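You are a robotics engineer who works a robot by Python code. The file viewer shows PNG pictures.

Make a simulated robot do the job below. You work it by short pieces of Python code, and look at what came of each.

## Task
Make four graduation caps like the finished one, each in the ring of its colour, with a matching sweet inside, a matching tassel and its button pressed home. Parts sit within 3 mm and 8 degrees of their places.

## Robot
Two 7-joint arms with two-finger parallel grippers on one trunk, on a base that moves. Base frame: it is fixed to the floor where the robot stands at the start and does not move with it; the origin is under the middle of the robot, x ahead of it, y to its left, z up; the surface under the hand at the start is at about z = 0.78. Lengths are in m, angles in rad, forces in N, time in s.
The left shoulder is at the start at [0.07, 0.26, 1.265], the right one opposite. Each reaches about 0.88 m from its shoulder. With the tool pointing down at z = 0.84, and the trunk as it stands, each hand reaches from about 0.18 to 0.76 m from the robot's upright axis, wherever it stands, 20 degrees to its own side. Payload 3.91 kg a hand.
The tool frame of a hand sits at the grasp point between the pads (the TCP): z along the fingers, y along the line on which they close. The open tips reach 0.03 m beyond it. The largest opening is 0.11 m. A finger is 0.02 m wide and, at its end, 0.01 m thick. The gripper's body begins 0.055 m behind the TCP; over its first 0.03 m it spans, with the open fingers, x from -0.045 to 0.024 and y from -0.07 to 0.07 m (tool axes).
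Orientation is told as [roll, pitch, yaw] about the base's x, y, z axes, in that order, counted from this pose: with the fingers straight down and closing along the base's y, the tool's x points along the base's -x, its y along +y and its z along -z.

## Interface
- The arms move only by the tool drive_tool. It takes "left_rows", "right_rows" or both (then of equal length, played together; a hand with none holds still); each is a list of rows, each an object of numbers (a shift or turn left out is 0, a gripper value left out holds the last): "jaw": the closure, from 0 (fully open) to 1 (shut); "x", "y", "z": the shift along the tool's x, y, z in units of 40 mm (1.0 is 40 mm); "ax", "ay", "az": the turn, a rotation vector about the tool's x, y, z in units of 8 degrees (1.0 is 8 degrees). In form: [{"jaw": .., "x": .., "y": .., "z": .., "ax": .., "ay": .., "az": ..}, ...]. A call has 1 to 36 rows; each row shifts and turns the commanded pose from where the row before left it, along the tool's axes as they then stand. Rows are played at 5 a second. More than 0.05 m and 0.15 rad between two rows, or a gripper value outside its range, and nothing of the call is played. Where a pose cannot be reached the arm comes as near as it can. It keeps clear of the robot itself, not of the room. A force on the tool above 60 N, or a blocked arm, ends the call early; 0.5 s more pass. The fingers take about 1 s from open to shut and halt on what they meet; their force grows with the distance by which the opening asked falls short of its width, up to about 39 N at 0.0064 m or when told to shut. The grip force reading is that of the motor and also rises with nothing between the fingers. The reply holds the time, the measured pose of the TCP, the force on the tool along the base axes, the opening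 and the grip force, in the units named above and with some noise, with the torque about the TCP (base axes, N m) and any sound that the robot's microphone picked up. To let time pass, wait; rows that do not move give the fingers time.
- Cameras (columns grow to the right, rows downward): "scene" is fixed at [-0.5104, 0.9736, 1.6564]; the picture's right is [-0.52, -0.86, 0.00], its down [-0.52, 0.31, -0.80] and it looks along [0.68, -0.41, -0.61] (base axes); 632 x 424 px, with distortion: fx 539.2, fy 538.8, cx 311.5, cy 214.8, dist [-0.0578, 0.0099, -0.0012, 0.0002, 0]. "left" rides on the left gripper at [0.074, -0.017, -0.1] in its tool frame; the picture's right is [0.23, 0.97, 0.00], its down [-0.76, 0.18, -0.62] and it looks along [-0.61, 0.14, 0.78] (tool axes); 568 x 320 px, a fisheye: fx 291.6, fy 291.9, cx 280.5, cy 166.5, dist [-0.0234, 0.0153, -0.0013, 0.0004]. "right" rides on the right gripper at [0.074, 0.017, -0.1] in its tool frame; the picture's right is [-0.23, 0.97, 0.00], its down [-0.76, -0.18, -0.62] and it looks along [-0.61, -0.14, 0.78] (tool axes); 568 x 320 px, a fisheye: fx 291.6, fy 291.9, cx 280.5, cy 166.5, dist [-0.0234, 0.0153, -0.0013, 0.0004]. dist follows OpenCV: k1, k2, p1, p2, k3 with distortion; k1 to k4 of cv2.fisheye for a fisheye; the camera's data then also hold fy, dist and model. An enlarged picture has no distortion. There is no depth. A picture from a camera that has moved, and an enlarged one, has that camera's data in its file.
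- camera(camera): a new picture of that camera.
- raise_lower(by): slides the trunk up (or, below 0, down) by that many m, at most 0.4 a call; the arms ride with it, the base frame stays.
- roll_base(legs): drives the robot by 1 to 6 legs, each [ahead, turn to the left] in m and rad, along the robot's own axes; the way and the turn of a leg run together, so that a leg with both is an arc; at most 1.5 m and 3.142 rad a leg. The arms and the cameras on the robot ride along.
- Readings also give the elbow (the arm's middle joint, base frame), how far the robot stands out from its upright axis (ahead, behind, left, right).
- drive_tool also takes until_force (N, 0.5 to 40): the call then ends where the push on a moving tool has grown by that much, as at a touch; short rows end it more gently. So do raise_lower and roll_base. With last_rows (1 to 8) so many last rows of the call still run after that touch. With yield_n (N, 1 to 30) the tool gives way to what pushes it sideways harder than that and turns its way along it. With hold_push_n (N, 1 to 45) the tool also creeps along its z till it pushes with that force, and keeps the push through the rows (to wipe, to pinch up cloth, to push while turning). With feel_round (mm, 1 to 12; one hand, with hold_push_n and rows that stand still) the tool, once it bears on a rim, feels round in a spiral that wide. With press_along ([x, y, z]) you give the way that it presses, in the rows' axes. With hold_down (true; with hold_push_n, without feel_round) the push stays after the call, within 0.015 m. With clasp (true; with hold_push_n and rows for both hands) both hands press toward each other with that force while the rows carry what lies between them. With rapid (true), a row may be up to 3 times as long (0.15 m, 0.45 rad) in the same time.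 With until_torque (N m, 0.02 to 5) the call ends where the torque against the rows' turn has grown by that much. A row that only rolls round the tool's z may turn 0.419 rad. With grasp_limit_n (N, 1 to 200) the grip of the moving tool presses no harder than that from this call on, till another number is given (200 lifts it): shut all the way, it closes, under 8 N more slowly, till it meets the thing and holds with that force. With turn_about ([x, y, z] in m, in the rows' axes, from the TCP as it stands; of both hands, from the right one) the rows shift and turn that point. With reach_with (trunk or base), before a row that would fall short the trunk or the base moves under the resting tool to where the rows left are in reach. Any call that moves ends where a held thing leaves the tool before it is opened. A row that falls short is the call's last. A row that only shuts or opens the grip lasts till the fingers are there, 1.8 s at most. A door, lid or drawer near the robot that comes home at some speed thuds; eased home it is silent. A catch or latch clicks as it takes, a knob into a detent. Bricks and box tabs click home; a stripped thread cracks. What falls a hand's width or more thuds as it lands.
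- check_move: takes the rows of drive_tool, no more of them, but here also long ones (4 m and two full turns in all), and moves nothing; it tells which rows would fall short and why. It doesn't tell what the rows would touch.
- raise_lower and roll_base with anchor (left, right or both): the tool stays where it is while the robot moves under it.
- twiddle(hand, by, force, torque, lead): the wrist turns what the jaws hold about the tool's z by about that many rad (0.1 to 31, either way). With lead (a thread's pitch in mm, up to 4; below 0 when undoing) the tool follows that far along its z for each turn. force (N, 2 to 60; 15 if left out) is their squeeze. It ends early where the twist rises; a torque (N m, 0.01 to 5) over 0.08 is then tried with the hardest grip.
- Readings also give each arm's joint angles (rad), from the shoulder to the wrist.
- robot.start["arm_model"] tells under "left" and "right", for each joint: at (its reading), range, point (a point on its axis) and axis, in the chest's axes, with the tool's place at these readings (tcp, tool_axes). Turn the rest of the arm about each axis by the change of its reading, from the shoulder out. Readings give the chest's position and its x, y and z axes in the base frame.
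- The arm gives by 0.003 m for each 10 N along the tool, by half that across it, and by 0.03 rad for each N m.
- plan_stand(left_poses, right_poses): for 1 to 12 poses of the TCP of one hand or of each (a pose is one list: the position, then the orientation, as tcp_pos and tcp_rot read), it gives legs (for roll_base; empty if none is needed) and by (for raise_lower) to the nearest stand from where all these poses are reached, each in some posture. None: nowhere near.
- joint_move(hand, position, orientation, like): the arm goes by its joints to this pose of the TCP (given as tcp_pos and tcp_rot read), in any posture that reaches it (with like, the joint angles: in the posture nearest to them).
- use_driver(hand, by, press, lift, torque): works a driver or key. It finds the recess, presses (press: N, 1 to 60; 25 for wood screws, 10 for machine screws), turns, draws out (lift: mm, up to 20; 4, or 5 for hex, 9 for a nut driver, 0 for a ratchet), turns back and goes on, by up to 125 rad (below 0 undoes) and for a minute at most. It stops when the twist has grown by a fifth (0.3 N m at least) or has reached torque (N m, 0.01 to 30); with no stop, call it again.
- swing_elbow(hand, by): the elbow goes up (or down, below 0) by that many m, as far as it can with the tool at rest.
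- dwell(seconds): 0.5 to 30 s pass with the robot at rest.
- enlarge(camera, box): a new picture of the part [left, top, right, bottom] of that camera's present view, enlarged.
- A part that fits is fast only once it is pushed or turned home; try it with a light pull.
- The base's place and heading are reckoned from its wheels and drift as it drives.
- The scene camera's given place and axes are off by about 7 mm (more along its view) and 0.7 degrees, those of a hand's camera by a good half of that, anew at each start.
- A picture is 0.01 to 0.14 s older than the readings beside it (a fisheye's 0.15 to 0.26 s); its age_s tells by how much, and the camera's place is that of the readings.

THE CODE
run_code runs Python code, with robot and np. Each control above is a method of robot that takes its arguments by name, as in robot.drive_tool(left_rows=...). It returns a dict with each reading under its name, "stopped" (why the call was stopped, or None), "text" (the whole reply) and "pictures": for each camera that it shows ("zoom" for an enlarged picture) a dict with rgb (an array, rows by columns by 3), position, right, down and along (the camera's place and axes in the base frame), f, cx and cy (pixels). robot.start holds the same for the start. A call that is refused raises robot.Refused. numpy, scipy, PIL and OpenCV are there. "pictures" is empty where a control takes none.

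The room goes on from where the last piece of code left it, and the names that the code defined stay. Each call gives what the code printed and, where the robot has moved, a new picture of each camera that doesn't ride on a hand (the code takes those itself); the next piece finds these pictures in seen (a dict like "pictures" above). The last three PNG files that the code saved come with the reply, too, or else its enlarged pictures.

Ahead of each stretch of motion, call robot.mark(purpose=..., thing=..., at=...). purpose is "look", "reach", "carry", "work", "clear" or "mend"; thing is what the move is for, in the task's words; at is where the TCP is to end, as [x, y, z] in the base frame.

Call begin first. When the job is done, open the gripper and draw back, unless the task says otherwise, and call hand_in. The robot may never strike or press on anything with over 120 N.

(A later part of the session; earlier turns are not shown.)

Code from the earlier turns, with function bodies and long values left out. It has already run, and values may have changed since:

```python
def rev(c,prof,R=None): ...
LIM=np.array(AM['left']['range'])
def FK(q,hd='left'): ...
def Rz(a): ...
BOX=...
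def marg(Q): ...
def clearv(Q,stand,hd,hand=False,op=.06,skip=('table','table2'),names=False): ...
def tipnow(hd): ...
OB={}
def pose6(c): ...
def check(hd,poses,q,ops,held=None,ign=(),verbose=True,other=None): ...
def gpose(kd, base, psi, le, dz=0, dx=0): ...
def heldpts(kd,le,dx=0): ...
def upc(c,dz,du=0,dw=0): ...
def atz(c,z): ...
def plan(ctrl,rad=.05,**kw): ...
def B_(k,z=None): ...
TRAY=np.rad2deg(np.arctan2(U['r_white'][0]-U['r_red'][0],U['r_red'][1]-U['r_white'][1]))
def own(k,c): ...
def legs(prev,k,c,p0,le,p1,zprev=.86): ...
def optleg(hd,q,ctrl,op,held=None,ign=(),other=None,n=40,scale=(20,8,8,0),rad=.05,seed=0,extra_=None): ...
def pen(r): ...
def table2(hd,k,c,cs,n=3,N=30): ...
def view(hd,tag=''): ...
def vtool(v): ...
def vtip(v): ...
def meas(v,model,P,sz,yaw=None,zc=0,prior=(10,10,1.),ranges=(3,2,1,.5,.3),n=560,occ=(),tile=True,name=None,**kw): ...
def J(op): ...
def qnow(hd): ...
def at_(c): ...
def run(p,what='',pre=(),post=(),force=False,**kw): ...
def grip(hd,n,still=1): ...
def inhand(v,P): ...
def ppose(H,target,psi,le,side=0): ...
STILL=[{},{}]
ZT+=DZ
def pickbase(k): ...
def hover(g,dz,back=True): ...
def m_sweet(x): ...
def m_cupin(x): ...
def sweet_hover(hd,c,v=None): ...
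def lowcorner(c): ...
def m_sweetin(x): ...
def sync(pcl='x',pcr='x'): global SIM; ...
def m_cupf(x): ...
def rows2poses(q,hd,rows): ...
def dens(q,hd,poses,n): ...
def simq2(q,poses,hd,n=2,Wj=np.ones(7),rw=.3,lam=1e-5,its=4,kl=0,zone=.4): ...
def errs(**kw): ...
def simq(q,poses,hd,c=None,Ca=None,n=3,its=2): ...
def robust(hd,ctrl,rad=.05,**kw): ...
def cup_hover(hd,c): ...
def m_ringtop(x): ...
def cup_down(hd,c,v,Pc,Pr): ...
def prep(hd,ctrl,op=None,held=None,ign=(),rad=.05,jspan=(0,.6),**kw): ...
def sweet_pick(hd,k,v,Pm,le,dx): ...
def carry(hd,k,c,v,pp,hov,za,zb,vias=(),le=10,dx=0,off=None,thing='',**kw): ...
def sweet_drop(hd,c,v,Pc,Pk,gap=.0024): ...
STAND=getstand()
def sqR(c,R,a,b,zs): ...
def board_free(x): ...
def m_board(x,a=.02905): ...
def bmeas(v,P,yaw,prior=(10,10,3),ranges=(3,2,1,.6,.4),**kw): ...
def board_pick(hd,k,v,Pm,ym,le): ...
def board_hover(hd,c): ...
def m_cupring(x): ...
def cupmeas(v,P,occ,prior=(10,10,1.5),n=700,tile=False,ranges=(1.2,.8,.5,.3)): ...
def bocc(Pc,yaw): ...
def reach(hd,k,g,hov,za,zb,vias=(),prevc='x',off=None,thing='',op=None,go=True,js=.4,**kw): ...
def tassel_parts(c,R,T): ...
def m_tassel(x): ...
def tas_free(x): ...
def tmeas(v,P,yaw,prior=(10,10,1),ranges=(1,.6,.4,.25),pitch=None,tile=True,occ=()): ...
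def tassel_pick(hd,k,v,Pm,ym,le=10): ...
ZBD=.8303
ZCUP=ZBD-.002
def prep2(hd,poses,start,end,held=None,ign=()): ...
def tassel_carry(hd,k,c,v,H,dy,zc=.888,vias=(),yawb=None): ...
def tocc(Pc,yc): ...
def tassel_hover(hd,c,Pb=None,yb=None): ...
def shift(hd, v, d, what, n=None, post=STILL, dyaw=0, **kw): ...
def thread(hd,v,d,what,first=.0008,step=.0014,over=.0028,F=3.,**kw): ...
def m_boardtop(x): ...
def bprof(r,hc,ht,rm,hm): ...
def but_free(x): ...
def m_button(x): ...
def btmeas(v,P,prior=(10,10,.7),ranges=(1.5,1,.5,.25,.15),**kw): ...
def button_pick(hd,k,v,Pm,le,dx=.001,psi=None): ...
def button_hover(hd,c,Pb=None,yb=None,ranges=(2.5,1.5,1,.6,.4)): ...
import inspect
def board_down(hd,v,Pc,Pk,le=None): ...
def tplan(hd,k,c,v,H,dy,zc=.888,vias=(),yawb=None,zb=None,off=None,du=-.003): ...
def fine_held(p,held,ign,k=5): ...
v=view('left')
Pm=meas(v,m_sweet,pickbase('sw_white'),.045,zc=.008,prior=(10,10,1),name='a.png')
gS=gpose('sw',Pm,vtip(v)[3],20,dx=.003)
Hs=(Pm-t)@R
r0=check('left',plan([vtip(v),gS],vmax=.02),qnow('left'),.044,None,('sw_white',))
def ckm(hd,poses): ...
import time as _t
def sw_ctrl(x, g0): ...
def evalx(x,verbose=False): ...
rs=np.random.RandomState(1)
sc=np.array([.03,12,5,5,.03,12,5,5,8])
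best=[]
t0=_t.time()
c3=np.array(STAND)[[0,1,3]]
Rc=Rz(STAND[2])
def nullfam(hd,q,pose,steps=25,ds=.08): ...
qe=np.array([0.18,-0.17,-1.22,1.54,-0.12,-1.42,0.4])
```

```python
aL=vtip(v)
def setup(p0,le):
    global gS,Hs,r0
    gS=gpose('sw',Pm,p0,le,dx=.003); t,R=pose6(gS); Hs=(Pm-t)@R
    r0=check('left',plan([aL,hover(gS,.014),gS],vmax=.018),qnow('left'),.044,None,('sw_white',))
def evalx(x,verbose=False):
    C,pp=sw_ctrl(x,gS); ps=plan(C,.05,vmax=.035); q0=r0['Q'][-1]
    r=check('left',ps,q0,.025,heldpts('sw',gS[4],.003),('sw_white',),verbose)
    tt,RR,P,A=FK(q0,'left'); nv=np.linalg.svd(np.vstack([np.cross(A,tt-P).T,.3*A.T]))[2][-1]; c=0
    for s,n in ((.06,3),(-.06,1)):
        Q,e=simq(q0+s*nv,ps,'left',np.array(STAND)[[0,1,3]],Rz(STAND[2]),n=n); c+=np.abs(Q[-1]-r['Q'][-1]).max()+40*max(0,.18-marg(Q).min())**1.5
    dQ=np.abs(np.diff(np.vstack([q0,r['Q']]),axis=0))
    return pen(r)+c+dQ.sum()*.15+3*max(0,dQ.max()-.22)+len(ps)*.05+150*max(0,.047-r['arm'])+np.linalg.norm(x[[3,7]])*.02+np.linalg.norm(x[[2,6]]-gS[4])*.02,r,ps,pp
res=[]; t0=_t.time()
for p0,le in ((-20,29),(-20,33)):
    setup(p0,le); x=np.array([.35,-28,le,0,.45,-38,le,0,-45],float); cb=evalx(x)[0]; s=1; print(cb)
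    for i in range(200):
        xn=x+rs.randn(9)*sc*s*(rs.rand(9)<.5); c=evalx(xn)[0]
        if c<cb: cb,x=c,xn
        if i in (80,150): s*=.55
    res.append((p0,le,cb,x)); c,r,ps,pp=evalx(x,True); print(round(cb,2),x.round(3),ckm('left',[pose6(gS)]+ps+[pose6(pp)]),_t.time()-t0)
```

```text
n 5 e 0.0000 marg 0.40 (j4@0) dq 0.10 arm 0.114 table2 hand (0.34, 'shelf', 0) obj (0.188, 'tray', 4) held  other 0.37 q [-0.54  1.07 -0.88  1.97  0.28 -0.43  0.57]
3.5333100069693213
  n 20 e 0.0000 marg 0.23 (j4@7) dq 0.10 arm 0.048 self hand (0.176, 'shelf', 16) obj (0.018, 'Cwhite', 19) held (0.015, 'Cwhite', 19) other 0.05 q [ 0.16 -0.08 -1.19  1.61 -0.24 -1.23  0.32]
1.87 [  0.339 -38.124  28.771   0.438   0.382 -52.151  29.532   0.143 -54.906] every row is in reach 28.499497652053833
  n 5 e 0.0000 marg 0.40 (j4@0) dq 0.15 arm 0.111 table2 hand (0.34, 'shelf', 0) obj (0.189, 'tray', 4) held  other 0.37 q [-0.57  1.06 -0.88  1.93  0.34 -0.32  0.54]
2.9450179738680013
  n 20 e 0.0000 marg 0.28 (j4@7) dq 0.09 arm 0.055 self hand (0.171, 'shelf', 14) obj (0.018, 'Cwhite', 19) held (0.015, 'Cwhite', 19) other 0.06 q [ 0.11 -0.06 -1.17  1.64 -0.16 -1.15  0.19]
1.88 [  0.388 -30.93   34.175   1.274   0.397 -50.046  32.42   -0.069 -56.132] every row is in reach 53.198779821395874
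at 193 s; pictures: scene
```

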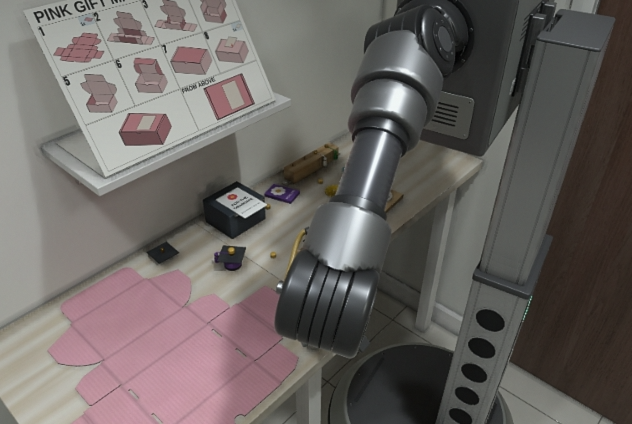

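```python
xb=res[0][3].copy(); xb[[3,7]]=0; xb[[2,6]]=30
setup(-20,30); c,r_,ps,pp=evalx(xb,True); print(c,ckm('left',[pose6(gS)]+ps+[pose6(pp)]))
check('left',[pose6(upc(pp,.007)),pose6(pp)],r_['Q'][-1],.033,None,('sw_white','Cwhite'))
v=view('left'); Pm=meas(v,m_sweet,Pm,.045,zc=.008,prior=(10,10,1),name='a.png',ranges=(1.5,1,.5,.3)); a=vtip(v)
g=gpose('sw',Pm,a[3],30,dx=.003); g[2]+=.0004
p=prep('left',[a,hover(g,.014),g],ign=('sw_white',),vmax=.015)
robot.mark(purpose='reach',thing='white sweet',at=at_(g))
r=run(p,'down',post=[{}],until_force=3)
v=view('left'); P2=meas(v,m_sweet,Pm,.045,zc=.008,prior=(10,10,3),name='b.png',ranges=(2,1,.5,.3)); t,R=pose6(g); print('wanted',(Pm-t)@R*1e3, 'corner',(lowcorner(vtip(v))-P2[2])*1e3)
```

```text
n 5 e 0.0000 marg 0.40 (j4@0) dq 0.12 arm 0.113 table2 hand (0.34, 'shelf', 0) obj (0.188, 'tray', 4) held  other 0.37 q [-0.55  1.07 -0.88  1.96  0.29 -0.4   0.56]
  n 20 e 0.0000 marg 0.23 (j4@7) dq 0.10 arm 0.050 self hand (0.176, 'shelf', 16) obj (0.018, 'Cwhite', 19) held (0.015, 'Cwhite', 19) other 0.05 q [ 0.16 -0.07 -1.2   1.62 -0.22 -1.21  0.32]
1.8506512627048788 every row is in reach
  n 2 e 0.0000 marg 0.33 (j2@0) dq 0.02 arm 0.052 self hand (0.189, 'shelf', 0) obj (0.032, 'r_white', 1) held  other 0.06 q [ 0.17 -0.06 -1.22  1.57 -0.2  -1.16  0.32]
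meas [255.33 540.92 779.34] d [-0.3   0.12  0.41] yaw None (193, 0.033, 0.9) sd [0.27 0.04 0.3 ] in tool [ 4.51 -0.87 64.14]
  n 5 e 0.0000 marg 0.40 (j4@0) dq 0.11 arm 0.114 table2 hand (0.34, 'shelf', 0) obj (0.189, 'tray', 4) held  other 0.37 q [-0.55  1.07 -0.88  1.96  0.3  -0.4   0.57]
down n 6 t 195.0 stop None q [-0.552, 1.068, -0.88, 1.97, 0.3, -0.408, 0.56] F [-0.4, 0.0, -0.2] op 0.0438 0.0 chest z 1.3898 {}
   end err mm [ 0.9 -1.3  0.6] deg [0.02 0.08 0.04] dq vs sim [-0.    0.    0.    0.01  0.   -0.   -0.01]
meas [256.93 539.54 778.37] d [ 1.6  -1.38 -0.97] yaw None (195, 0.047, 0.84) sd [0.31 0.05 0.2 ] in tool [ 5.32 -0.38 37.15]
wanted [ 5.7981 -0.     35.4282] corner 3.858038524662155
at 195 s; pictures: scene, a.png, b.png
```

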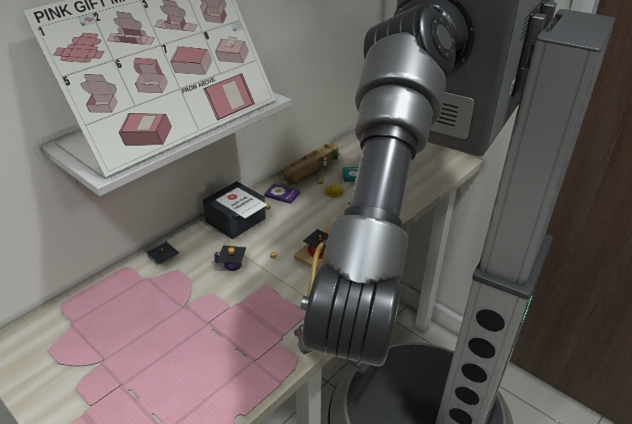

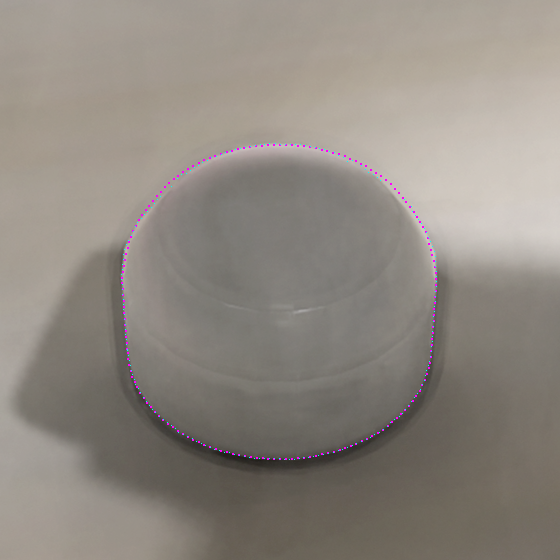

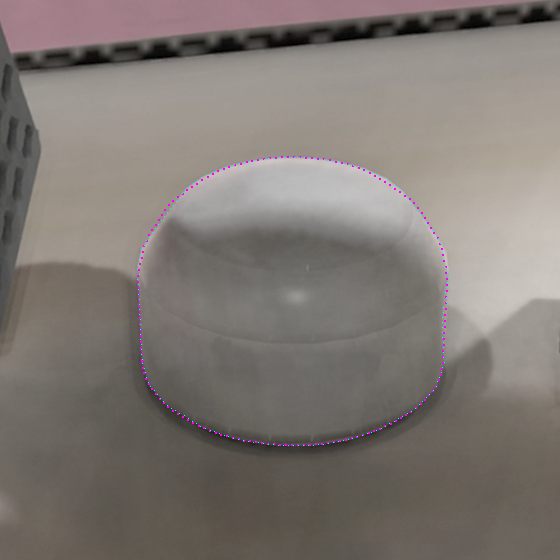

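```python
a=vtip(v); d=Rz(a[3])@np.array([.0035,-.0003,0])+[0,0,-.0016]
r=shift('left',v,d,'adjust',n=2,post=[{}],until_force=3)
r=grip('left',8)
v=view('left'); Pc=meas(v,m_sweet,P2,.045,zc=.008,prior=(10,10,3),name='b.png',ranges=(2,1,.5,.3)); H=inhand(v,Pc); print(H*1e3,'corner',(lowcorner(vtip(v))-Pc[2])*1e3)
```

```text
adjust n 3 t 195.9 stop None q [-0.543, 1.059, -0.88, 1.969, 0.29, -0.415, 0.562] F [-0.4, -0.3, 0.6] op 0.0438 0.1 chest z 1.3898 {}
grip n 2 t 197.8 stop None q [-0.543, 1.061, -0.88, 1.969, 0.29, -0.415, 0.564] F [-0.8, 0.3, 0.9] op 0.0241 7.3 chest z 1.3898 {'left_mean force': [-0.14, -0.02, 0.01], 'right_mean force': [0.0, -0.05, -0.04]}
meas [256.19 540.01 779.92] d [-0.74  0.47  1.55] yaw None (122, 0.034, 0.93) sd [0.36 0.1  0.23] in tool [ 7.24  0.14 32.41]
[ 7.2383  0.1422 32.4067] corner 0.7124302170825603
at 198 s; pictures: scene, b.png
```

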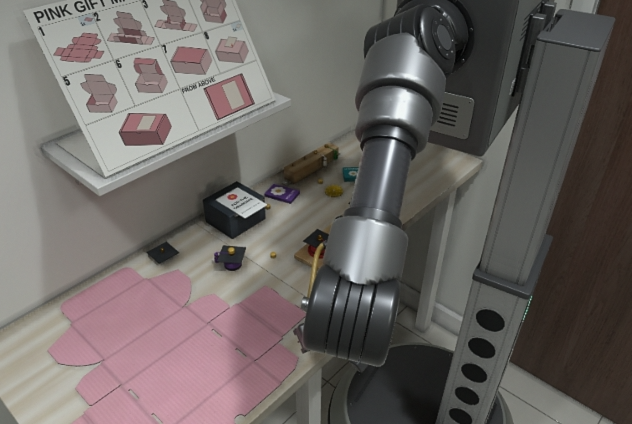

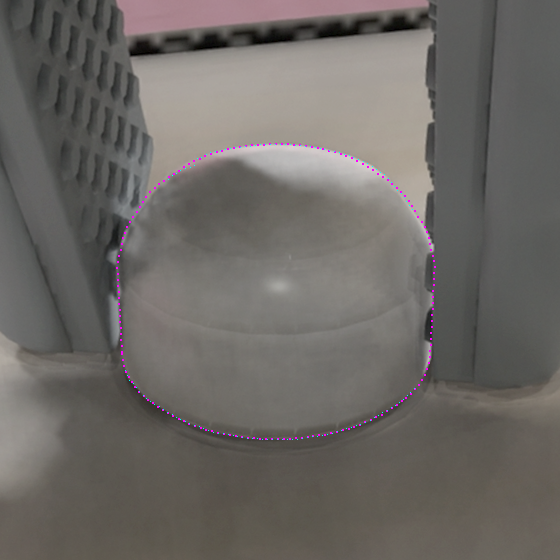

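```python
Hs=H.copy(); C,pp=sw_ctrl(xb,vtip(v)); pp[2]+=.002; C[-1][2]+=.002
t,R=vtool(v); held=(rev(Pc,[(.0126,0),(.0126,.0165)])[::4]-t)@R
p=prep('left',C,held=held,ign=('sw_white',),vmax=.035); rb=robust('left',C,vmax=.035); assert rb>.015
robot.mark(purpose='carry',thing='white sweet',at=at_(pp)); r=run(p,'carry',post=STILL)
v,Pc,Pk=sweet_hover('left','white'); print((Pc-Pk)*1e3)
```

```text
n 20 e 0.0000 marg 0.23 (j4@7) dq 0.10 arm 0.049 self hand (0.176, 'shelf', 16) obj (0.018, 'Cwhite', 19) held (0.017, 'Cwhite', 19) other 0.05 q [ 0.16 -0.08 -1.2   1.61 -0.22 -1.21  0.32]
  robust [('table2', 0.12, array([ 0.2, -0.1, -1.2,  1.6, -0.2, -1.2,  0.3])), ('table2', 0.12, array([ 0.2, -0.1, -1.2,  1.6, -0.3, -1.2,  0.4])), ('table2', 0.12, array([ 0.1, -0.1, -1.2,  1.6, -0.2, -1.2,  0.3]))]
carry n 22 t 202.4 stop None q [0.138, -0.084, -1.187, 1.618, -0.182, -1.216, 0.253] F [-0.3, -0.8, -0.2] op 0.0241 7.0 chest z 1.3898 {'left_mean force': [0.22, -0.04, -0.19], 'right_mean force': [-0.32, -0.5, -0.35]}
   end err mm [-0.4 -0.   1. ] deg [-0.02  0.07  0.08] dq vs sim [-0.02 -0.01  0.01  0.01  0.04 -0.01 -0.06]
meas [458.78  37.85 795.35] d [0.93 0.47 1.35] yaw None (331, 0.068, 0.85) sd [0.13 0.09 0.16] in tool [32.52  0.9  76.51]
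meas [457.82  37.71 846.35] d [-0.26  0.21  0.16] yaw None (115, 0.032, 0.93) sd [0.31 0.19 0.23] in tool [ 7.43  0.04 32.1 ]
[-0.963  -0.1453 51.    ]
at 202 s; pictures: scene, a.png
```

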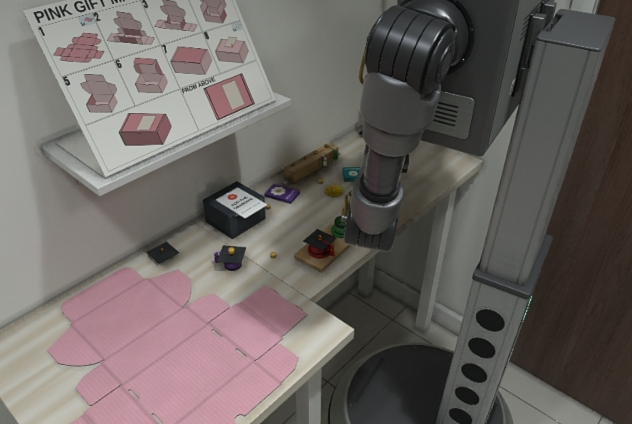

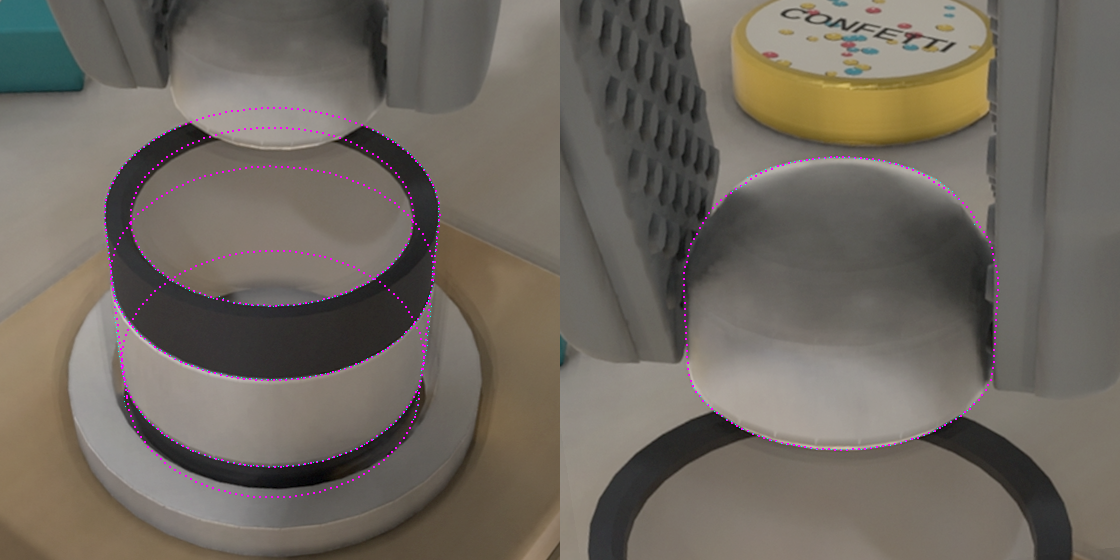

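```python
v=sweet_drop('left','white',v,Pc,Pk,gap=.0026); OB.pop('sw_white',None)
```

```text
down [  1.    0.1 -14.7]
  n 5 e 0.0000 marg 0.32 (j2@0) dq 0.02 arm 0.048 self hand (0.187, 'shelf', 0) obj (0.039, 'tray', 4) held  other 0.06 q [ 0.15 -0.08 -1.2   1.57 -0.17 -1.17  0.26]
lower n 6 t 203.7 stop None q [0.145, -0.08, -1.201, 1.574, -0.166, -1.171, 0.251] F [0.2, 0.2, 0.0] op 0.0241 6.7 chest z 1.3898 {}
   end err mm [-1.2 -1.9  1. ] deg [-0.05  0.01  0.06] dq vs sim [-0.    0.   -0.    0.01  0.   -0.   -0.  ]
let go n 3 t 204.7 stop None q [0.143, -0.079, -1.201, 1.576, -0.166, -1.173, 0.251] F [0.3, -0.3, -0.3] op 0.0331 0.0 chest z 1.3898 {'left_mean force': [-0.12, -0.21, -0.07], 'right_mean force': [-0.01, 0.01, 0.33]}
meas [459.97  36.01 793.55] d [ 1.19 -1.85 -1.81] yaw None (332, 0.086, 0.8) sd [0.15 0.09 0.16] in tool [24.61  0.56 64.6 ]
gap 3.0862240543564416
meas [459.97  36.49 796.55] d [0.01 0.48 0.01] yaw None (41, 0.041, 0.88) sd [0.37 0.25 0.3 ] in tool [23.45  0.84 61.8 ]
sweet-cup [0.0056 0.4837 3.0056]
at 205 s; pictures: scene, a.png
```

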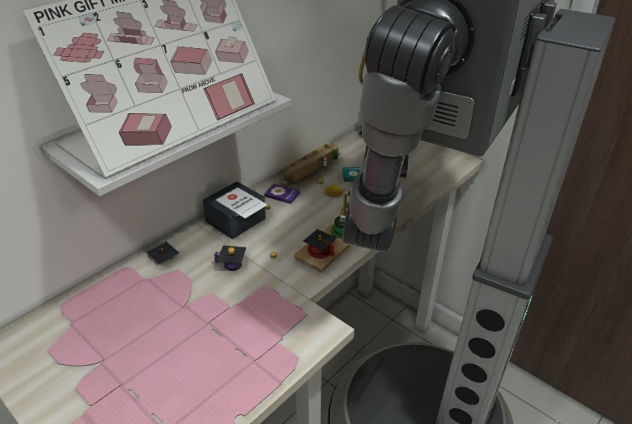

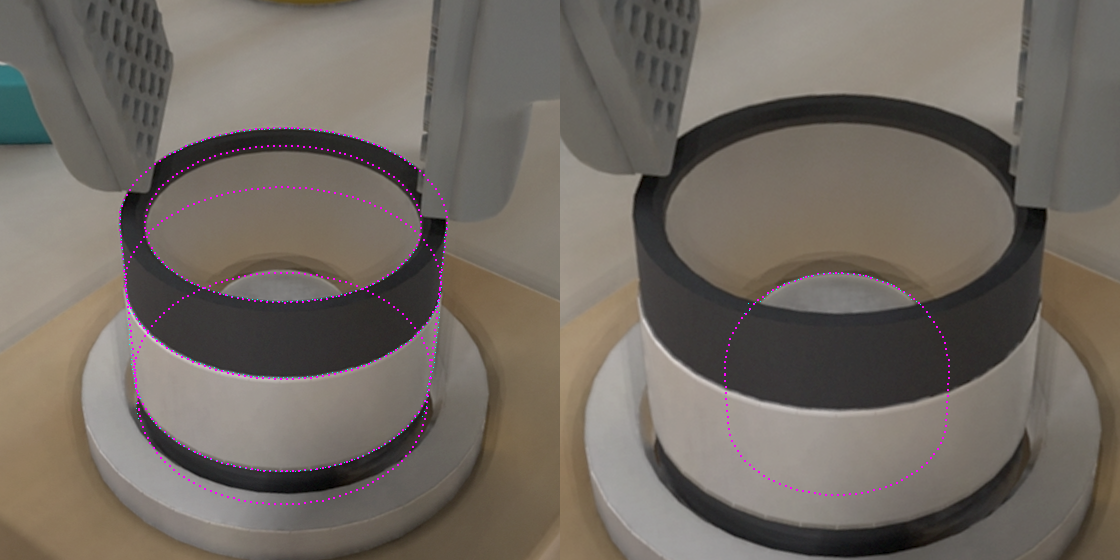

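```python
aL=tipnow('left'); print(aL, BOX['shelf'], BOX.keys())
def bd1_ctrl(x,le,a=None):
    g=gpose('bd',pickbase('bd1'),-3,le); hov=hover(g,.022); a=aL if a is None else a
    C=[a,atz(a,.868),np.r_[x[0],.18,.872,x[1],x[2],0],np.r_[x[3],.40,.86,x[4],x[5],0],np.r_[x[6],x[7],.828,x[8],x[9],0],np.r_[.63,.585,.812,-3+x[10],le,0],hov]
    return C,g,hov
def ev1(x,le,verbose=False):
    C,g,hov=bd1_ctrl(x,le); ps=plan(C,.06,vmax=.04); q0=qnow('left'); n=len(ps)
    ops=np.where(np.arange(n)<n*.45,.033,.076)
    r=check('left',ps+[pose6(upc(g,.01)),pose6(g)],q0,np.r_[ops,.076,.076],None,('bd1','bd1peg','Cwhite'),verbose)
    dQ=np.abs(np.diff(np.vstack([q0,r['Q']]),axis=0))
    return pen(r)+dQ.sum()*.15+3*max(0,dQ.max()-.22)+n*.05+100*max(0,.045-r['arm'])+100*max(0,.02-r['obj'])+100*max(0,.025-r['hand']),r,ps
sc1=np.array([.02,8,3,.02,8,3,.02,.015,8,3,4]); res1={}; t0=_t.time()
for le in (22,28):
    x=np.array([.39,-50,30,.41,-30,27,.50,.57,-10,le,0.]); cb=ev1(x,le,True)[0]; s=1; print(cb)
    for i in range(200):
        xn=x+rs.randn(11)*sc1*s*(rs.rand(11)<.4); c=ev1(xn,le)[0]
        if c<cb: cb,x=c,xn
        if i in (80,150): s*=.6
    c,r_,ps=ev1(x,le,True); res1[le]=(x,r_); print(le,round(cb,2),x.round(3),ckm('left',ps),_t.time()-t0)
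```

```text
[  0.4609   0.0328   0.8368 -54.9109  29.9116   0.0497] ((0.562, 0.275, 1.119), (0.8, 0.765, 1.14)) dict_keys(['backwall', 'rightwall', 'shelf', 'table', 'table2', 'box', 'card', 'brk1', 'brk2', 'brk1b', 'brk2b', 'poster0', 'poster1', 'poster2', 'poster3', 'poster4'])
  n 25 e 0.0000 marg 0.30 (j4@9) dq 0.20 arm -0.003 brk2b hand (0.051, 'backwall', 23) obj (0.004, 'model', 17) held  other 0.06 q [ 0.61  0.38 -0.57  0.88 -0.7  -0.69  0.82]
13.25224793160468
  n 26 e 0.0000 marg 0.32 (j2@0) dq 0.21 arm 0.046 shelf hand (0.051, 'backwall', 24) obj (0.018, 'Pblue', 3) held  other 0.06 q [ 0.46  0.14  0.05  0.95 -0.42 -1.    0.08]
22 2.83 [  0.42  -51.39   26.128   0.406 -27.772  35.923   0.549   0.619  22.521  42.455   1.733] every row is in reach 20.318809986114502
  n 25 e 0.0000 marg 0.30 (j4@9) dq 0.20 arm 0.022 brk2b hand (0.054, 'backwall', 23) obj (0.004, 'model', 17) held  other 0.06 q [ 0.51  0.4  -0.51  0.99 -0.59 -0.66  0.74]
8.063572276253804
  n 25 e 0.0000 marg 0.29 (j5@10) dq 0.21 arm 0.048 self hand (0.054, 'backwall', 23) obj (0.02, 'Pred', 8) held  other 0.06 q [ 0.42  0.25 -0.14  1.   -0.53 -0.82  0.35]
28 2.43 [  0.459 -47.896  31.273   0.402 -30.398  26.759   0.541   0.623   1.493  33.495  -4.532] every row is in reach 39.696471214294434
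at 205 s; pictures: scene
```

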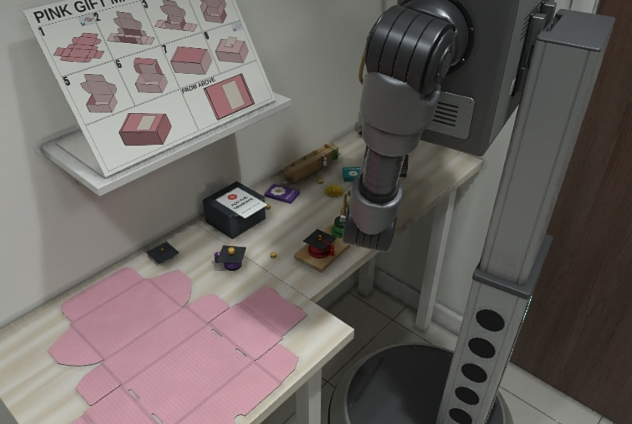

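```python
def bd1c_ctrl(x,g,py,H_=None):
    le=g[4]
    pp=gpose('bd',B_('r_green',ZBD-.0097),py,le) if H_ is None else ppose(H_,B_('r_green',ZBD),py,le)
    hv=upc(pp,.024); g=np.r_[g,np.zeros(6-len(g))]
    C=[g,upc(g,.022),np.r_[.63,.59,.815,g[3],le,0],np.r_[x[0],x[1],.832,x[2],le+x[3],0],np.r_[x[4],.42,.868,x[5],le+x[6],0],atz(hv,.872),hv]
    return C,pp
def ev2(x,g,py,q0,verbose=False,H_=None):
    C,pp=bd1c_ctrl(x,g,py,H_); ps=plan(C,.05,vmax=.035)
    r=check('left',ps+[pose6(upc(pp,.012))],q0,.058,heldpts('bd',g[4]),('bd1','bd1peg','Cgreen'),verbose)
    dQ=np.abs(np.diff(np.vstack([q0,r['Q']]),axis=0))
    return pen(r)+dQ.sum()*.15+3*max(0,dQ.max()-.22)+len(ps)*.05+100*max(0,.045-r['arm'])+100*max(0,.018-r['obj'])+100*max(0,.015-r['held'])+100*max(0,.025-r['hand'])+np.abs(x[[3,6]]).sum()*.02,r,ps,pp
sc2=np.array([.02,.015,8,3,.02,8,3]); res2={}; t0=_t.time()
for le in (22,28):
  g=gpose('bd',pickbase('bd1'),-3,le); q0=res1[le][1]['Q'][-1]
  for py in (5,-85):
    x=np.array([.52,.60,-3 if py>0 else -15,0,.42,0 if py>0 else -50,0.]); cb=ev2(x,g,py,q0)[0]; s=1
    for i in range(120):
        xn=x+rs.randn(7)*sc2*s*(rs.rand(7)<.5); c=ev2(xn,g,py,q0)[0]
        if c<cb: cb,x=c,xn
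        if i in (50,90): s*=.6
    c,r_,ps,pp=ev2(x,g,py,q0,True); res2[le,py]=(x,r_); print(le,py,round(cb,2),x.round(3),_t.time()-t0)
    check('left',[pose6(pp)]*2,r_['Q'][-1],.072,None,own('bd1','green'))
```

```text
n 21 e 0.0000 marg 0.30 (j6@17) dq 0.22 arm 0.049 shelf hand (0.05, 'shelf', 3) obj (0.026, 'modelb', 8) held (0.015, 'modelb', 9) other 0.17 q [ 0.3   0.23 -1.36  1.9  -0.43 -1.63  1.7 ]
22 5 2.23 [ 0.546  0.621 25.229 -0.467  0.484  7.229 -0.059] 11.063419103622437
  n 2 e 0.0000 marg 0.42 (j6@0) dq 0.05 arm 0.116 self hand (0.163, 'card', 0) obj (0.021, 'Bblue', 0) held  other 0.18 q [ 0.33  0.23 -1.41  1.86 -0.42 -1.59  1.74]
  n 22 e 0.0000 marg 0.01 (j5@18) dq 0.23 arm 0.031 shelf hand (0.051, 'brk2', 0) obj (0.028, 'model', 5) held (0.026, 'Pred', 14) other 0.25 q [ 0.47  0.29 -1.14  1.81 -1.31 -0.82  0.88]
22 -85 8.47 [  0.521   0.613   5.719  10.703   0.434 -45.974   3.974] 21.468584775924683
  n 2 e 0.0000 marg 0.22 (j5@0) dq 0.07 arm 0.050 shelf hand (0.105, 'shelf', 0) obj (0.029, 'tray', 0) held  other 0.26 q [ 0.46  0.3  -1.15  1.77 -1.24 -0.81  0.82]
  n 20 e 0.0000 marg 0.29 (j6@16) dq 0.23 arm 0.052 shelf hand (0.054, 'backwall', 0) obj (0.02, 'model', 5) held (0.015, 'model', 6) other 0.17 q [ 0.4   0.2  -1.47  1.88 -0.82 -1.65  2.19]
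28 5 2.4 [ 0.534  0.59  -1.147 -0.004  0.491 10.047 -6.508] 30.55123519897461
  n 2 e 0.0000 marg 0.40 (j6@0) dq 0.07 arm 0.111 self hand (0.164, 'card', 0) obj (0.021, 'Bblue', 0) held  other 0.18 q [ 0.45  0.19 -1.54  1.84 -0.81 -1.61  2.26]
  n 21 e 0.0000 marg 0.01 (j5@17) dq 0.17 arm 0.047 shelf hand (0.054, 'backwall', 0) obj (0.023, 'model', 5) held (0.023, 'Pred', 13) other 0.26 q [ 0.3   0.29 -0.89  1.81 -1.32 -0.8   0.65]
28 -85 5.92 [  0.52    0.6    -7.675   0.      0.449 -47.427   3.148] 42.086591720581055
  n 2 e 0.0000 marg 0.21 (j5@0) dq 0.07 arm 0.071 shelf hand (0.109, 'card', 0) obj (0.029, 'tray', 0) held  other 0.27 q [ 0.29  0.3  -0.9   1.77 -1.25 -0.8   0.59]
at 205 s; pictures: none, as the robot has not moved
```

```python
le=26; x=res1[28][0].copy(); x[0]=.43; x[3]=.41; cb=ev1(x,le)[0]; s=.6
for i in range(150):
    xn=x+rs.randn(11)*sc1*s*(rs.rand(11)<.4); c=ev1(xn,le)[0]
    if c<cb: cb,x=c,xn
    if i==80: s*=.6
c,r_,ps=ev1(x,le,True); print(c,x.round(3)); x1=x
C,g,hov=bd1_ctrl(x,le,tipnow('left'))
p=prep('left',C,op=.076,ign=('bd1','bd1peg','Cwhite'),rad=.06,jspan=(.45,1),vmax=.04); rb=robust('left',C,.06,vmax=.04); print(rb)
print(np.array([t+.03*R[:,2] for t,R in plan(C,.06,vmax=.04)]).round(3)[[0,1,2,3,4,6,8,10,12,14,16,18,20,22]])
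```

```text
n 25 e 0.0000 marg 0.32 (j2@0) dq 0.17 arm 0.046 brk2b hand (0.053, 'backwall', 23) obj (0.02, 'Pblue', 3) held  other 0.06 q [ 0.43  0.22 -0.09  0.98 -0.52 -0.87  0.29]
2.3669419830464804 [  0.456 -51.076  29.12    0.413 -21.708  29.411   0.553   0.642  12.967  34.89    0.776]
  n 23 e 0.0000 marg 0.32 (j2@0) dq 0.17 arm 0.046 brk2b hand (0.053, 'brk2', 22) obj (0.02, 'Pblue', 3) held  other 0.06 q [ 0.4   0.22 -0.04  1.1  -0.59 -0.96  0.34]
  robust [('brk2b', 0.047, array([ 0.4,  0.2, -0. ,  1.1, -0.6, -1. ,  0.3])), ('brk2b', 0.04, array([ 0.4,  0.3, -0.1,  1.1, -0.6, -0.9,  0.4])), ('shelf', 0.049, array([ 0.4,  0.2,  0. ,  1.1, -0.6, -1. ,  0.3]))]
0.04
[[0.461 0.033 0.847]
 [0.46  0.048 0.863]
 [0.459 0.083 0.869]
 [0.458 0.123 0.87 ]
 [0.456 0.163 0.871]
 [0.444 0.242 0.869]
 [0.429 0.321 0.864]
 [0.424 0.401 0.859]
 [0.456 0.475 0.85 ]
 [0.497 0.545 0.841]
 [0.54  0.613 0.831]
 [0.609 0.603 0.817]
 [0.68  0.586 0.809]
 [0.713 0.587 0.807]]
at 205 s; pictures: scene
```

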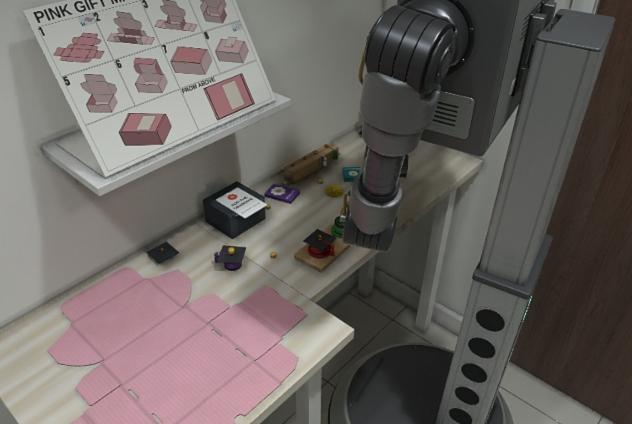

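```python
robot.mark(purpose='reach',thing='board for the green cap',at=at_(g)); r=run(p,'reach',post=STILL)
v=view('left'); Pm,ym=bmeas(v,B_('bd1',ZT+.0097),-3,name='a.png')
```

```text
reach n 25 t 209.8 stop None q [0.401, 0.227, -0.037, 1.107, -0.607, -0.96, 0.351] F [0.2, -0.2, 0.1] op 0.0755 0.1 chest z 1.3892 {'left_mean force': [0.92, 0.01, -0.07], 'right_mean force': [0.12, -0.11, 0.31]}
   end err mm [ 1.6 -1.3  0.1] deg [-0.03  0.18 -0.31] dq vs sim [-0.    0.    0.    0.01 -0.01 -0.    0.01]
meas [720.59 583.25 788.54] d [ 1.85 -3.01  1.04] yaw -3.02 (221, 0.016, 0.98) sd [0.16 0.06 0.1  0.1 ] in tool [ 3.46 -1.71 48.58]
at 210 s; pictures: scene, a.png
```

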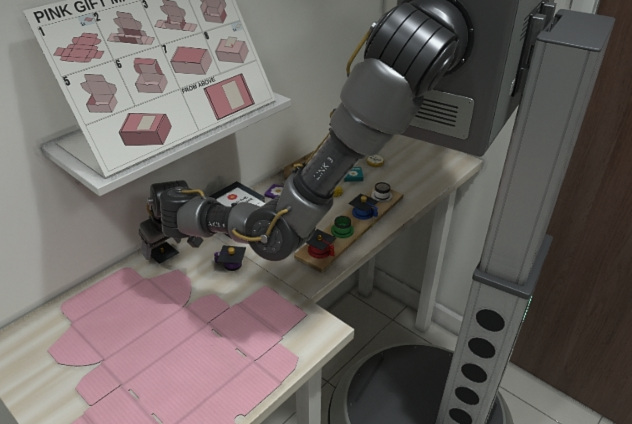

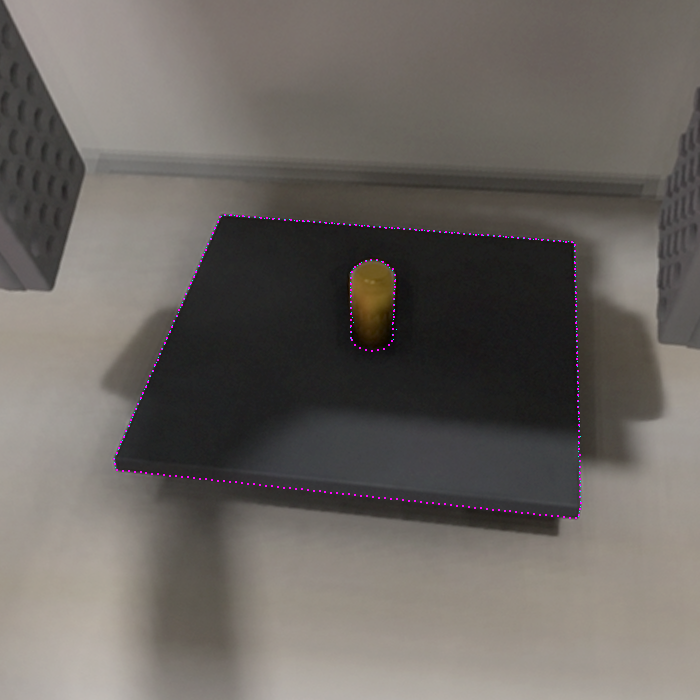

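```python
a=vtip(v); g=gpose('bd',Pm-[0,0,.0097],ym,26,dx=.003)
p=prep('left',[a,upc(g,.012),g],ign=('bd1','bd1peg'),vmax=.012)
r=run(p,'down',post=[{}],until_force=3); r=grip('left',12); print(r['left_opening'])
v=view('left'); t,R=pose6(g); Hw=(Pm-t)@R; t,R=vtool(v); Pc,yc=bmeas(v,t+R@Hw,ym,name='b.png',ranges=(2,1,.6,.4)); print('wanted',Hw*1e3,'yaw in hand',yc-vtip(v)[3]); H=inhand(v,Pc)
x=res2[28,5][0].copy(); gq=vtip(v); q0=qnow('left'); cb=ev2(x,gq,TRAY,q0,False,H)[0]; s=.7
for i in range(150):
    xn=x+rs.randn(7)*sc2*s*(rs.rand(7)<.5); c=ev2(xn,gq,TRAY,q0,False,H)[0]
    if c<cb: cb,x=c,xn
    if i==80: s*=.6
c,r_,ps,pp=ev2(x,gq,TRAY,q0,True,H); print(c,x.round(3)); C,pp=bd1c_ctrl(x,gq,TRAY,H)
p=prep('left',C,held=heldpts('bd',26,.003),ign=('bd1','bd1peg'),vmax=.035); rb=robust('left',C,vmax=.035)
```

```text
n 5 e 0.0000 marg 0.62 (j2@4) dq 0.04 arm 0.045 brk2b hand (0.048, 'backwall', 3) obj (0.046, 'model', 4) held  other 0.37 q [ 0.45  0.22 -0.1   0.97 -0.51 -0.87  0.29]
down n 6 t 211.3 stop None q [0.443, 0.22, -0.098, 0.981, -0.518, -0.883, 0.298] F [0.5, -0.3, 0.4] op 0.0755 0.0 chest z 1.3892 {}
   end err mm [-0.7  0.7 -0.6] deg [-0.17 -0.17  0.18] dq vs sim [-0.    0.    0.    0.01 -0.01 -0.01  0.  ]
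grip n 2 t 213.3 stop None q [0.438, 0.22, -0.101, 0.988, -0.515, -0.883, 0.298] F [-0.2, -0.3, 0.1] op 0.0574 9.3 chest z 1.3892 {'left_mean force': [-0.02, 0.19, -0.2], 'right_mean force': [-0.15, -0.17, -0.13]}
0.0574
meas [718.9  583.68 788.51] d [-1.07  0.09  0.92] yaw -2.82 (156, 0.027, 0.96) sd [0.22 0.09 0.12 0.15] in tool [ 2.82  0.04 24.47]
wanted [ 2.258   0.     25.7653] yaw in hand 0.2747113817631015
  n 21 e 0.0000 marg 0.31 (j6@17) dq 0.22 arm 0.048 shelf hand (0.05, 'backwall', 0) obj (0.019, 'model', 5) held (0.015, 'modelb', 8) other 0.17 q [ 0.4   0.23 -1.48  1.89 -0.56 -1.62  1.95]
2.281523739969878 [ 0.521  0.598 18.612 -0.18   0.517  6.641 -4.544]
  n 20 e 0.0000 marg 0.31 (j6@17) dq 0.22 arm 0.048 shelf hand (0.05, 'backwall', 0) obj (0.019, 'model', 5) held (0.016, 'modelb', 8) other 0.17 q [ 0.36  0.23 -1.42  1.92 -0.56 -1.66  1.89]
  robust [('shelf', 0.048, array([ 0.4,  0.2, -1.4,  1.9, -0.5, -1.7,  1.9])), ('shelf', 0.046, array([ 0.3,  0.2, -1.4,  1.9, -0.6, -1.7,  1.9])), ('shelf', 0.051, array([ 0.4,  0.2, -1.5,  1.9, -0.5, -1.7,  1.9]))]
at 213 s; pictures: scene, b.png
```

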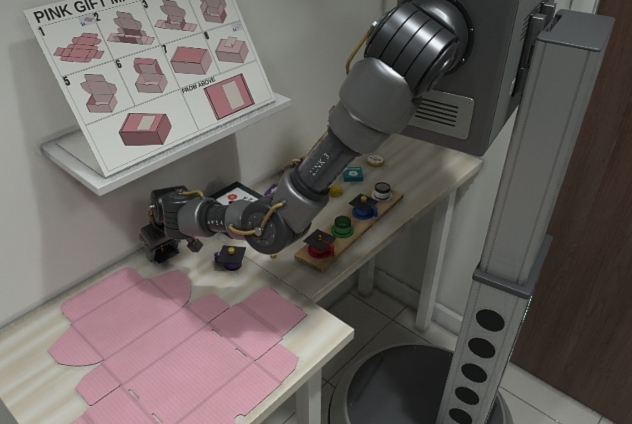

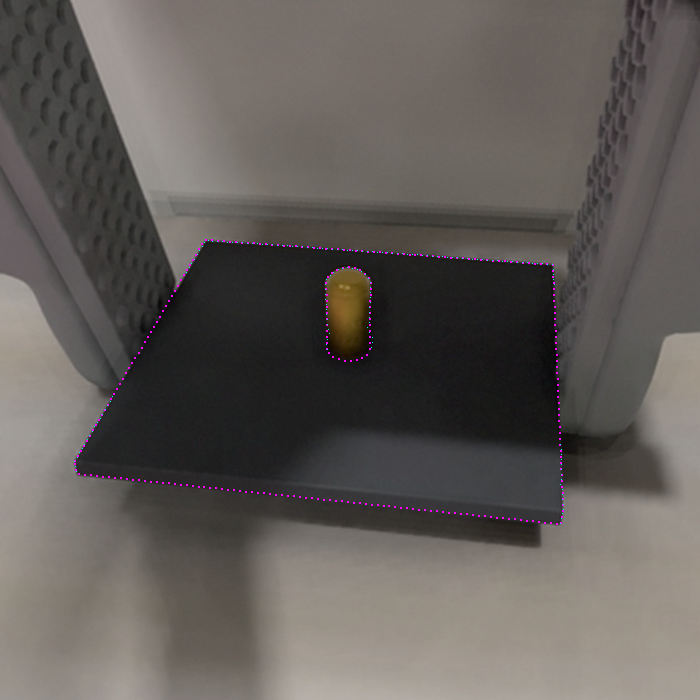

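```python
t,R=vtool(v); gx=np.linspace(-.0292,.0292,7); Pd=np.array([(a_,b_,z) for a_ in gx for b_ in gx for z in (-.002,)]+[(.018*np.cos(k),.018*np.sin(k),-.0097) for k in np.arange(0,6.28,.5)])@Rz(yc).T+Pc
HB=(Pd-t)@R
for xx in (x,[.51,.605,15,0,.48,6,-3],[.51,.61,18,0,.46,6,-3]):
    C,pp=bd1c_ctrl(np.array(xx,float),gq,TRAY,H); C[3][2]=.836; C[4][2]=.872
    p=prep('left',C,held=HB,ign=('bd1','bd1peg'),vmax=.035); rb=robust('left',C,vmax=.035)
```

```text
n 20 e 0.0000 marg 0.31 (j6@17) dq 0.22 arm 0.048 shelf hand (0.05, 'backwall', 0) obj (0.02, 'Cgreen', 19) held (0.016, 'Cgreen', 19) other 0.17 q [ 0.34  0.22 -1.38  1.92 -0.64 -1.66  1.94]
  robust [('shelf', 0.048, array([ 0.3,  0.2, -1.4,  1.9, -0.6, -1.7,  1.9])), ('shelf', 0.046, array([ 0.3,  0.2, -1.3,  1.9, -0.7, -1.7,  2. ])), ('shelf', 0.051, array([ 0.4,  0.2, -1.4,  1.9, -0.6, -1.7,  1.9]))]
  n 20 e 0.0000 marg 0.30 (j6@17) dq 0.24 arm 0.048 shelf hand (0.05, 'backwall', 0) obj (0.02, 'Cgreen', 19) held (0.016, 'Cgreen', 19) other 0.17 q [ 0.34  0.21 -1.37  1.92 -0.67 -1.66  1.95]
  robust [('shelf', 0.048, array([ 0.3,  0.2, -1.4,  1.9, -0.6, -1.7,  1.9])), ('shelf', 0.046, array([ 0.3,  0.2, -1.3,  1.9, -0.7, -1.7,  2. ])), ('shelf', 0.051, array([ 0.4,  0.2, -1.4,  1.9, -0.6, -1.7,  1.9]))]
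  n 20 e 0.0000 marg 0.30 (j6@17) dq 0.25 arm 0.049 shelf hand (0.05, 'backwall', 0) obj (0.02, 'Cgreen', 19) held (0.016, 'Cgreen', 19) other 0.17 q [ 0.34  0.21 -1.37  1.92 -0.67 -1.66  1.95]
  robust [('shelf', 0.048, array([ 0.4,  0.2, -1.4,  1.9, -0.6, -1.7,  1.9])), ('shelf', 0.046, array([ 0.3,  0.2, -1.3,  1.9, -0.7, -1.7,  2. ])), ('shelf', 0.051, array([ 0.4,  0.2, -1.4,  1.9, -0.6, -1.7,  1.9]))]
at 213 s; pictures: scene
```

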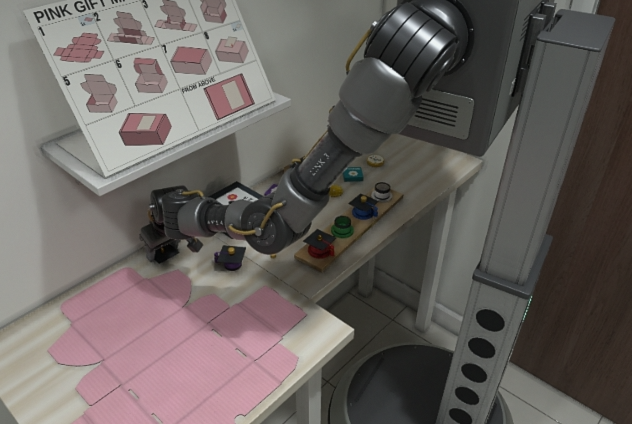

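```python
C,pp=bd1c_ctrl(np.array([.512,.605,15,0,.485,6,-3],float),gq,TRAY,H); C[3][2]=.836; C[4][2]=.872
p=prep('left',C,held=HB,ign=('bd1','bd1peg'),vmax=.033)
robot.mark(purpose='carry',thing='board onto the green cup',at=at_(pp)); r=run(p,'carry',post=STILL)
v,Pc,Pk=board_hover('left','green'); print((Pc-Pk)*1e3)
```

```text
n 21 e 0.0000 marg 0.30 (j6@18) dq 0.23 arm 0.048 shelf hand (0.05, 'backwall', 0) obj (0.02, 'Cgreen', 20) held (0.016, 'Cgreen', 20) other 0.17 q [ 0.34  0.21 -1.37  1.92 -0.67 -1.66  1.95]
carry n 23 t 218.1 stop None q [0.326, 0.215, -1.354, 1.932, -0.707, -1.677, 1.967] F [0.3, 0.4, -1.4] op 0.0574 9.6 chest z 1.3892 {'left_mean force': [-0.15, -0.49, -0.18], 'right_mean force': [0.07, 0.25, 0.08]}
   end err mm [-1.9  0.5  2. ] deg [-0.17  0.19 -0.06] dq vs sim [-0.01  0.    0.02  0.01 -0.04 -0.01  0.02]
meas [440.1  230.32 855.86] d [ 0.59  0.28 -0.27] yaw 5.6 (157, 0.057, 0.92) sd [0.24 0.13 0.14 0.17] in tool [ 2.38  0.27 24.98]
meas [441.05 229.64 795.42] d [-0.2   0.34  1.42] yaw None (318, 0.058, 0.92) sd [0.2  0.12 0.29] in tool [28.09 -0.34 79.69]
[-0.9487  0.6829 60.4374]
at 218 s; pictures: scene, a.png
```

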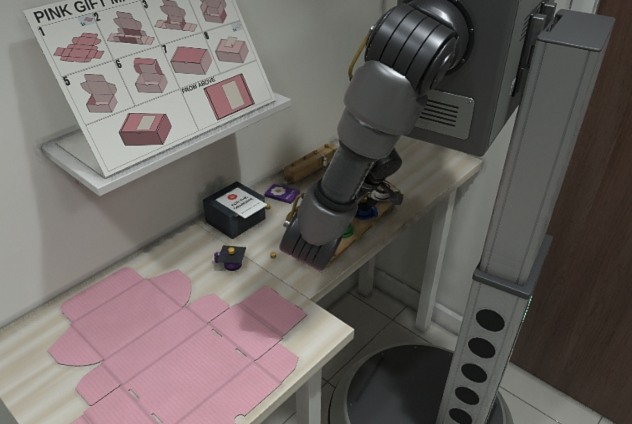

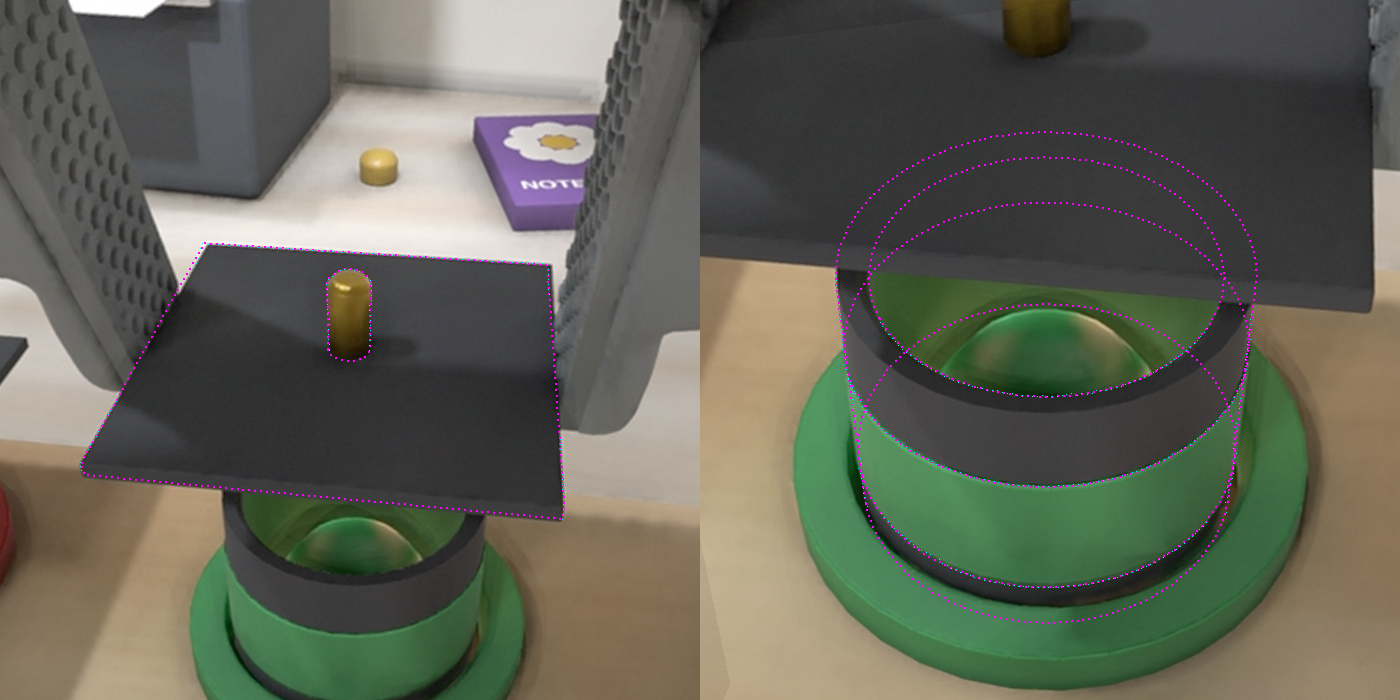

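```python
v,Pb,yb=board_down('left',v,Pc,Pk)
```

```text
cup [440.97 229.61 795.53] ring off [ 0.05 -0.33] (458, 0.053, 0.88) [0.16 0.1  0.23 0.07 0.07]
go [  0.87  -0.7  -24.13   0.16   0.     0.  ]
board down n 13 t 221.3 stop stopped in row 13 (left hand): the force on the tool changed by as much as was asked; the commanded pose now lies on the row's line, as far along as the tool got q [0.414, 0.213, -1.484, 1.854, -0.695, -1.599, 2.086] F [0.6, -0.6, 1.1] op 0.0574 9.7 chest z 1.3892 {'stopped in row 13 (left hand)': "the force on the tool changed by as much as was asked; the commanded pose now lies on the row's line, as far along as the tool got"}
   moved [  1.3  -0.4 -24.9] wanted [  0.9  -0.7 -24.1]
meas [441.67 230.3  830.41] d [-0.03 -0.02  0.07] yaw 5.67 (156, 0.061, 0.9) sd [0.26 0.14 0.15 0.18] in tool [ 2.38  0.25 24.9 ]
board top - cup base [ 0.69  0.7  34.88]
at 221 s; pictures: scene, b.png, a.png
```

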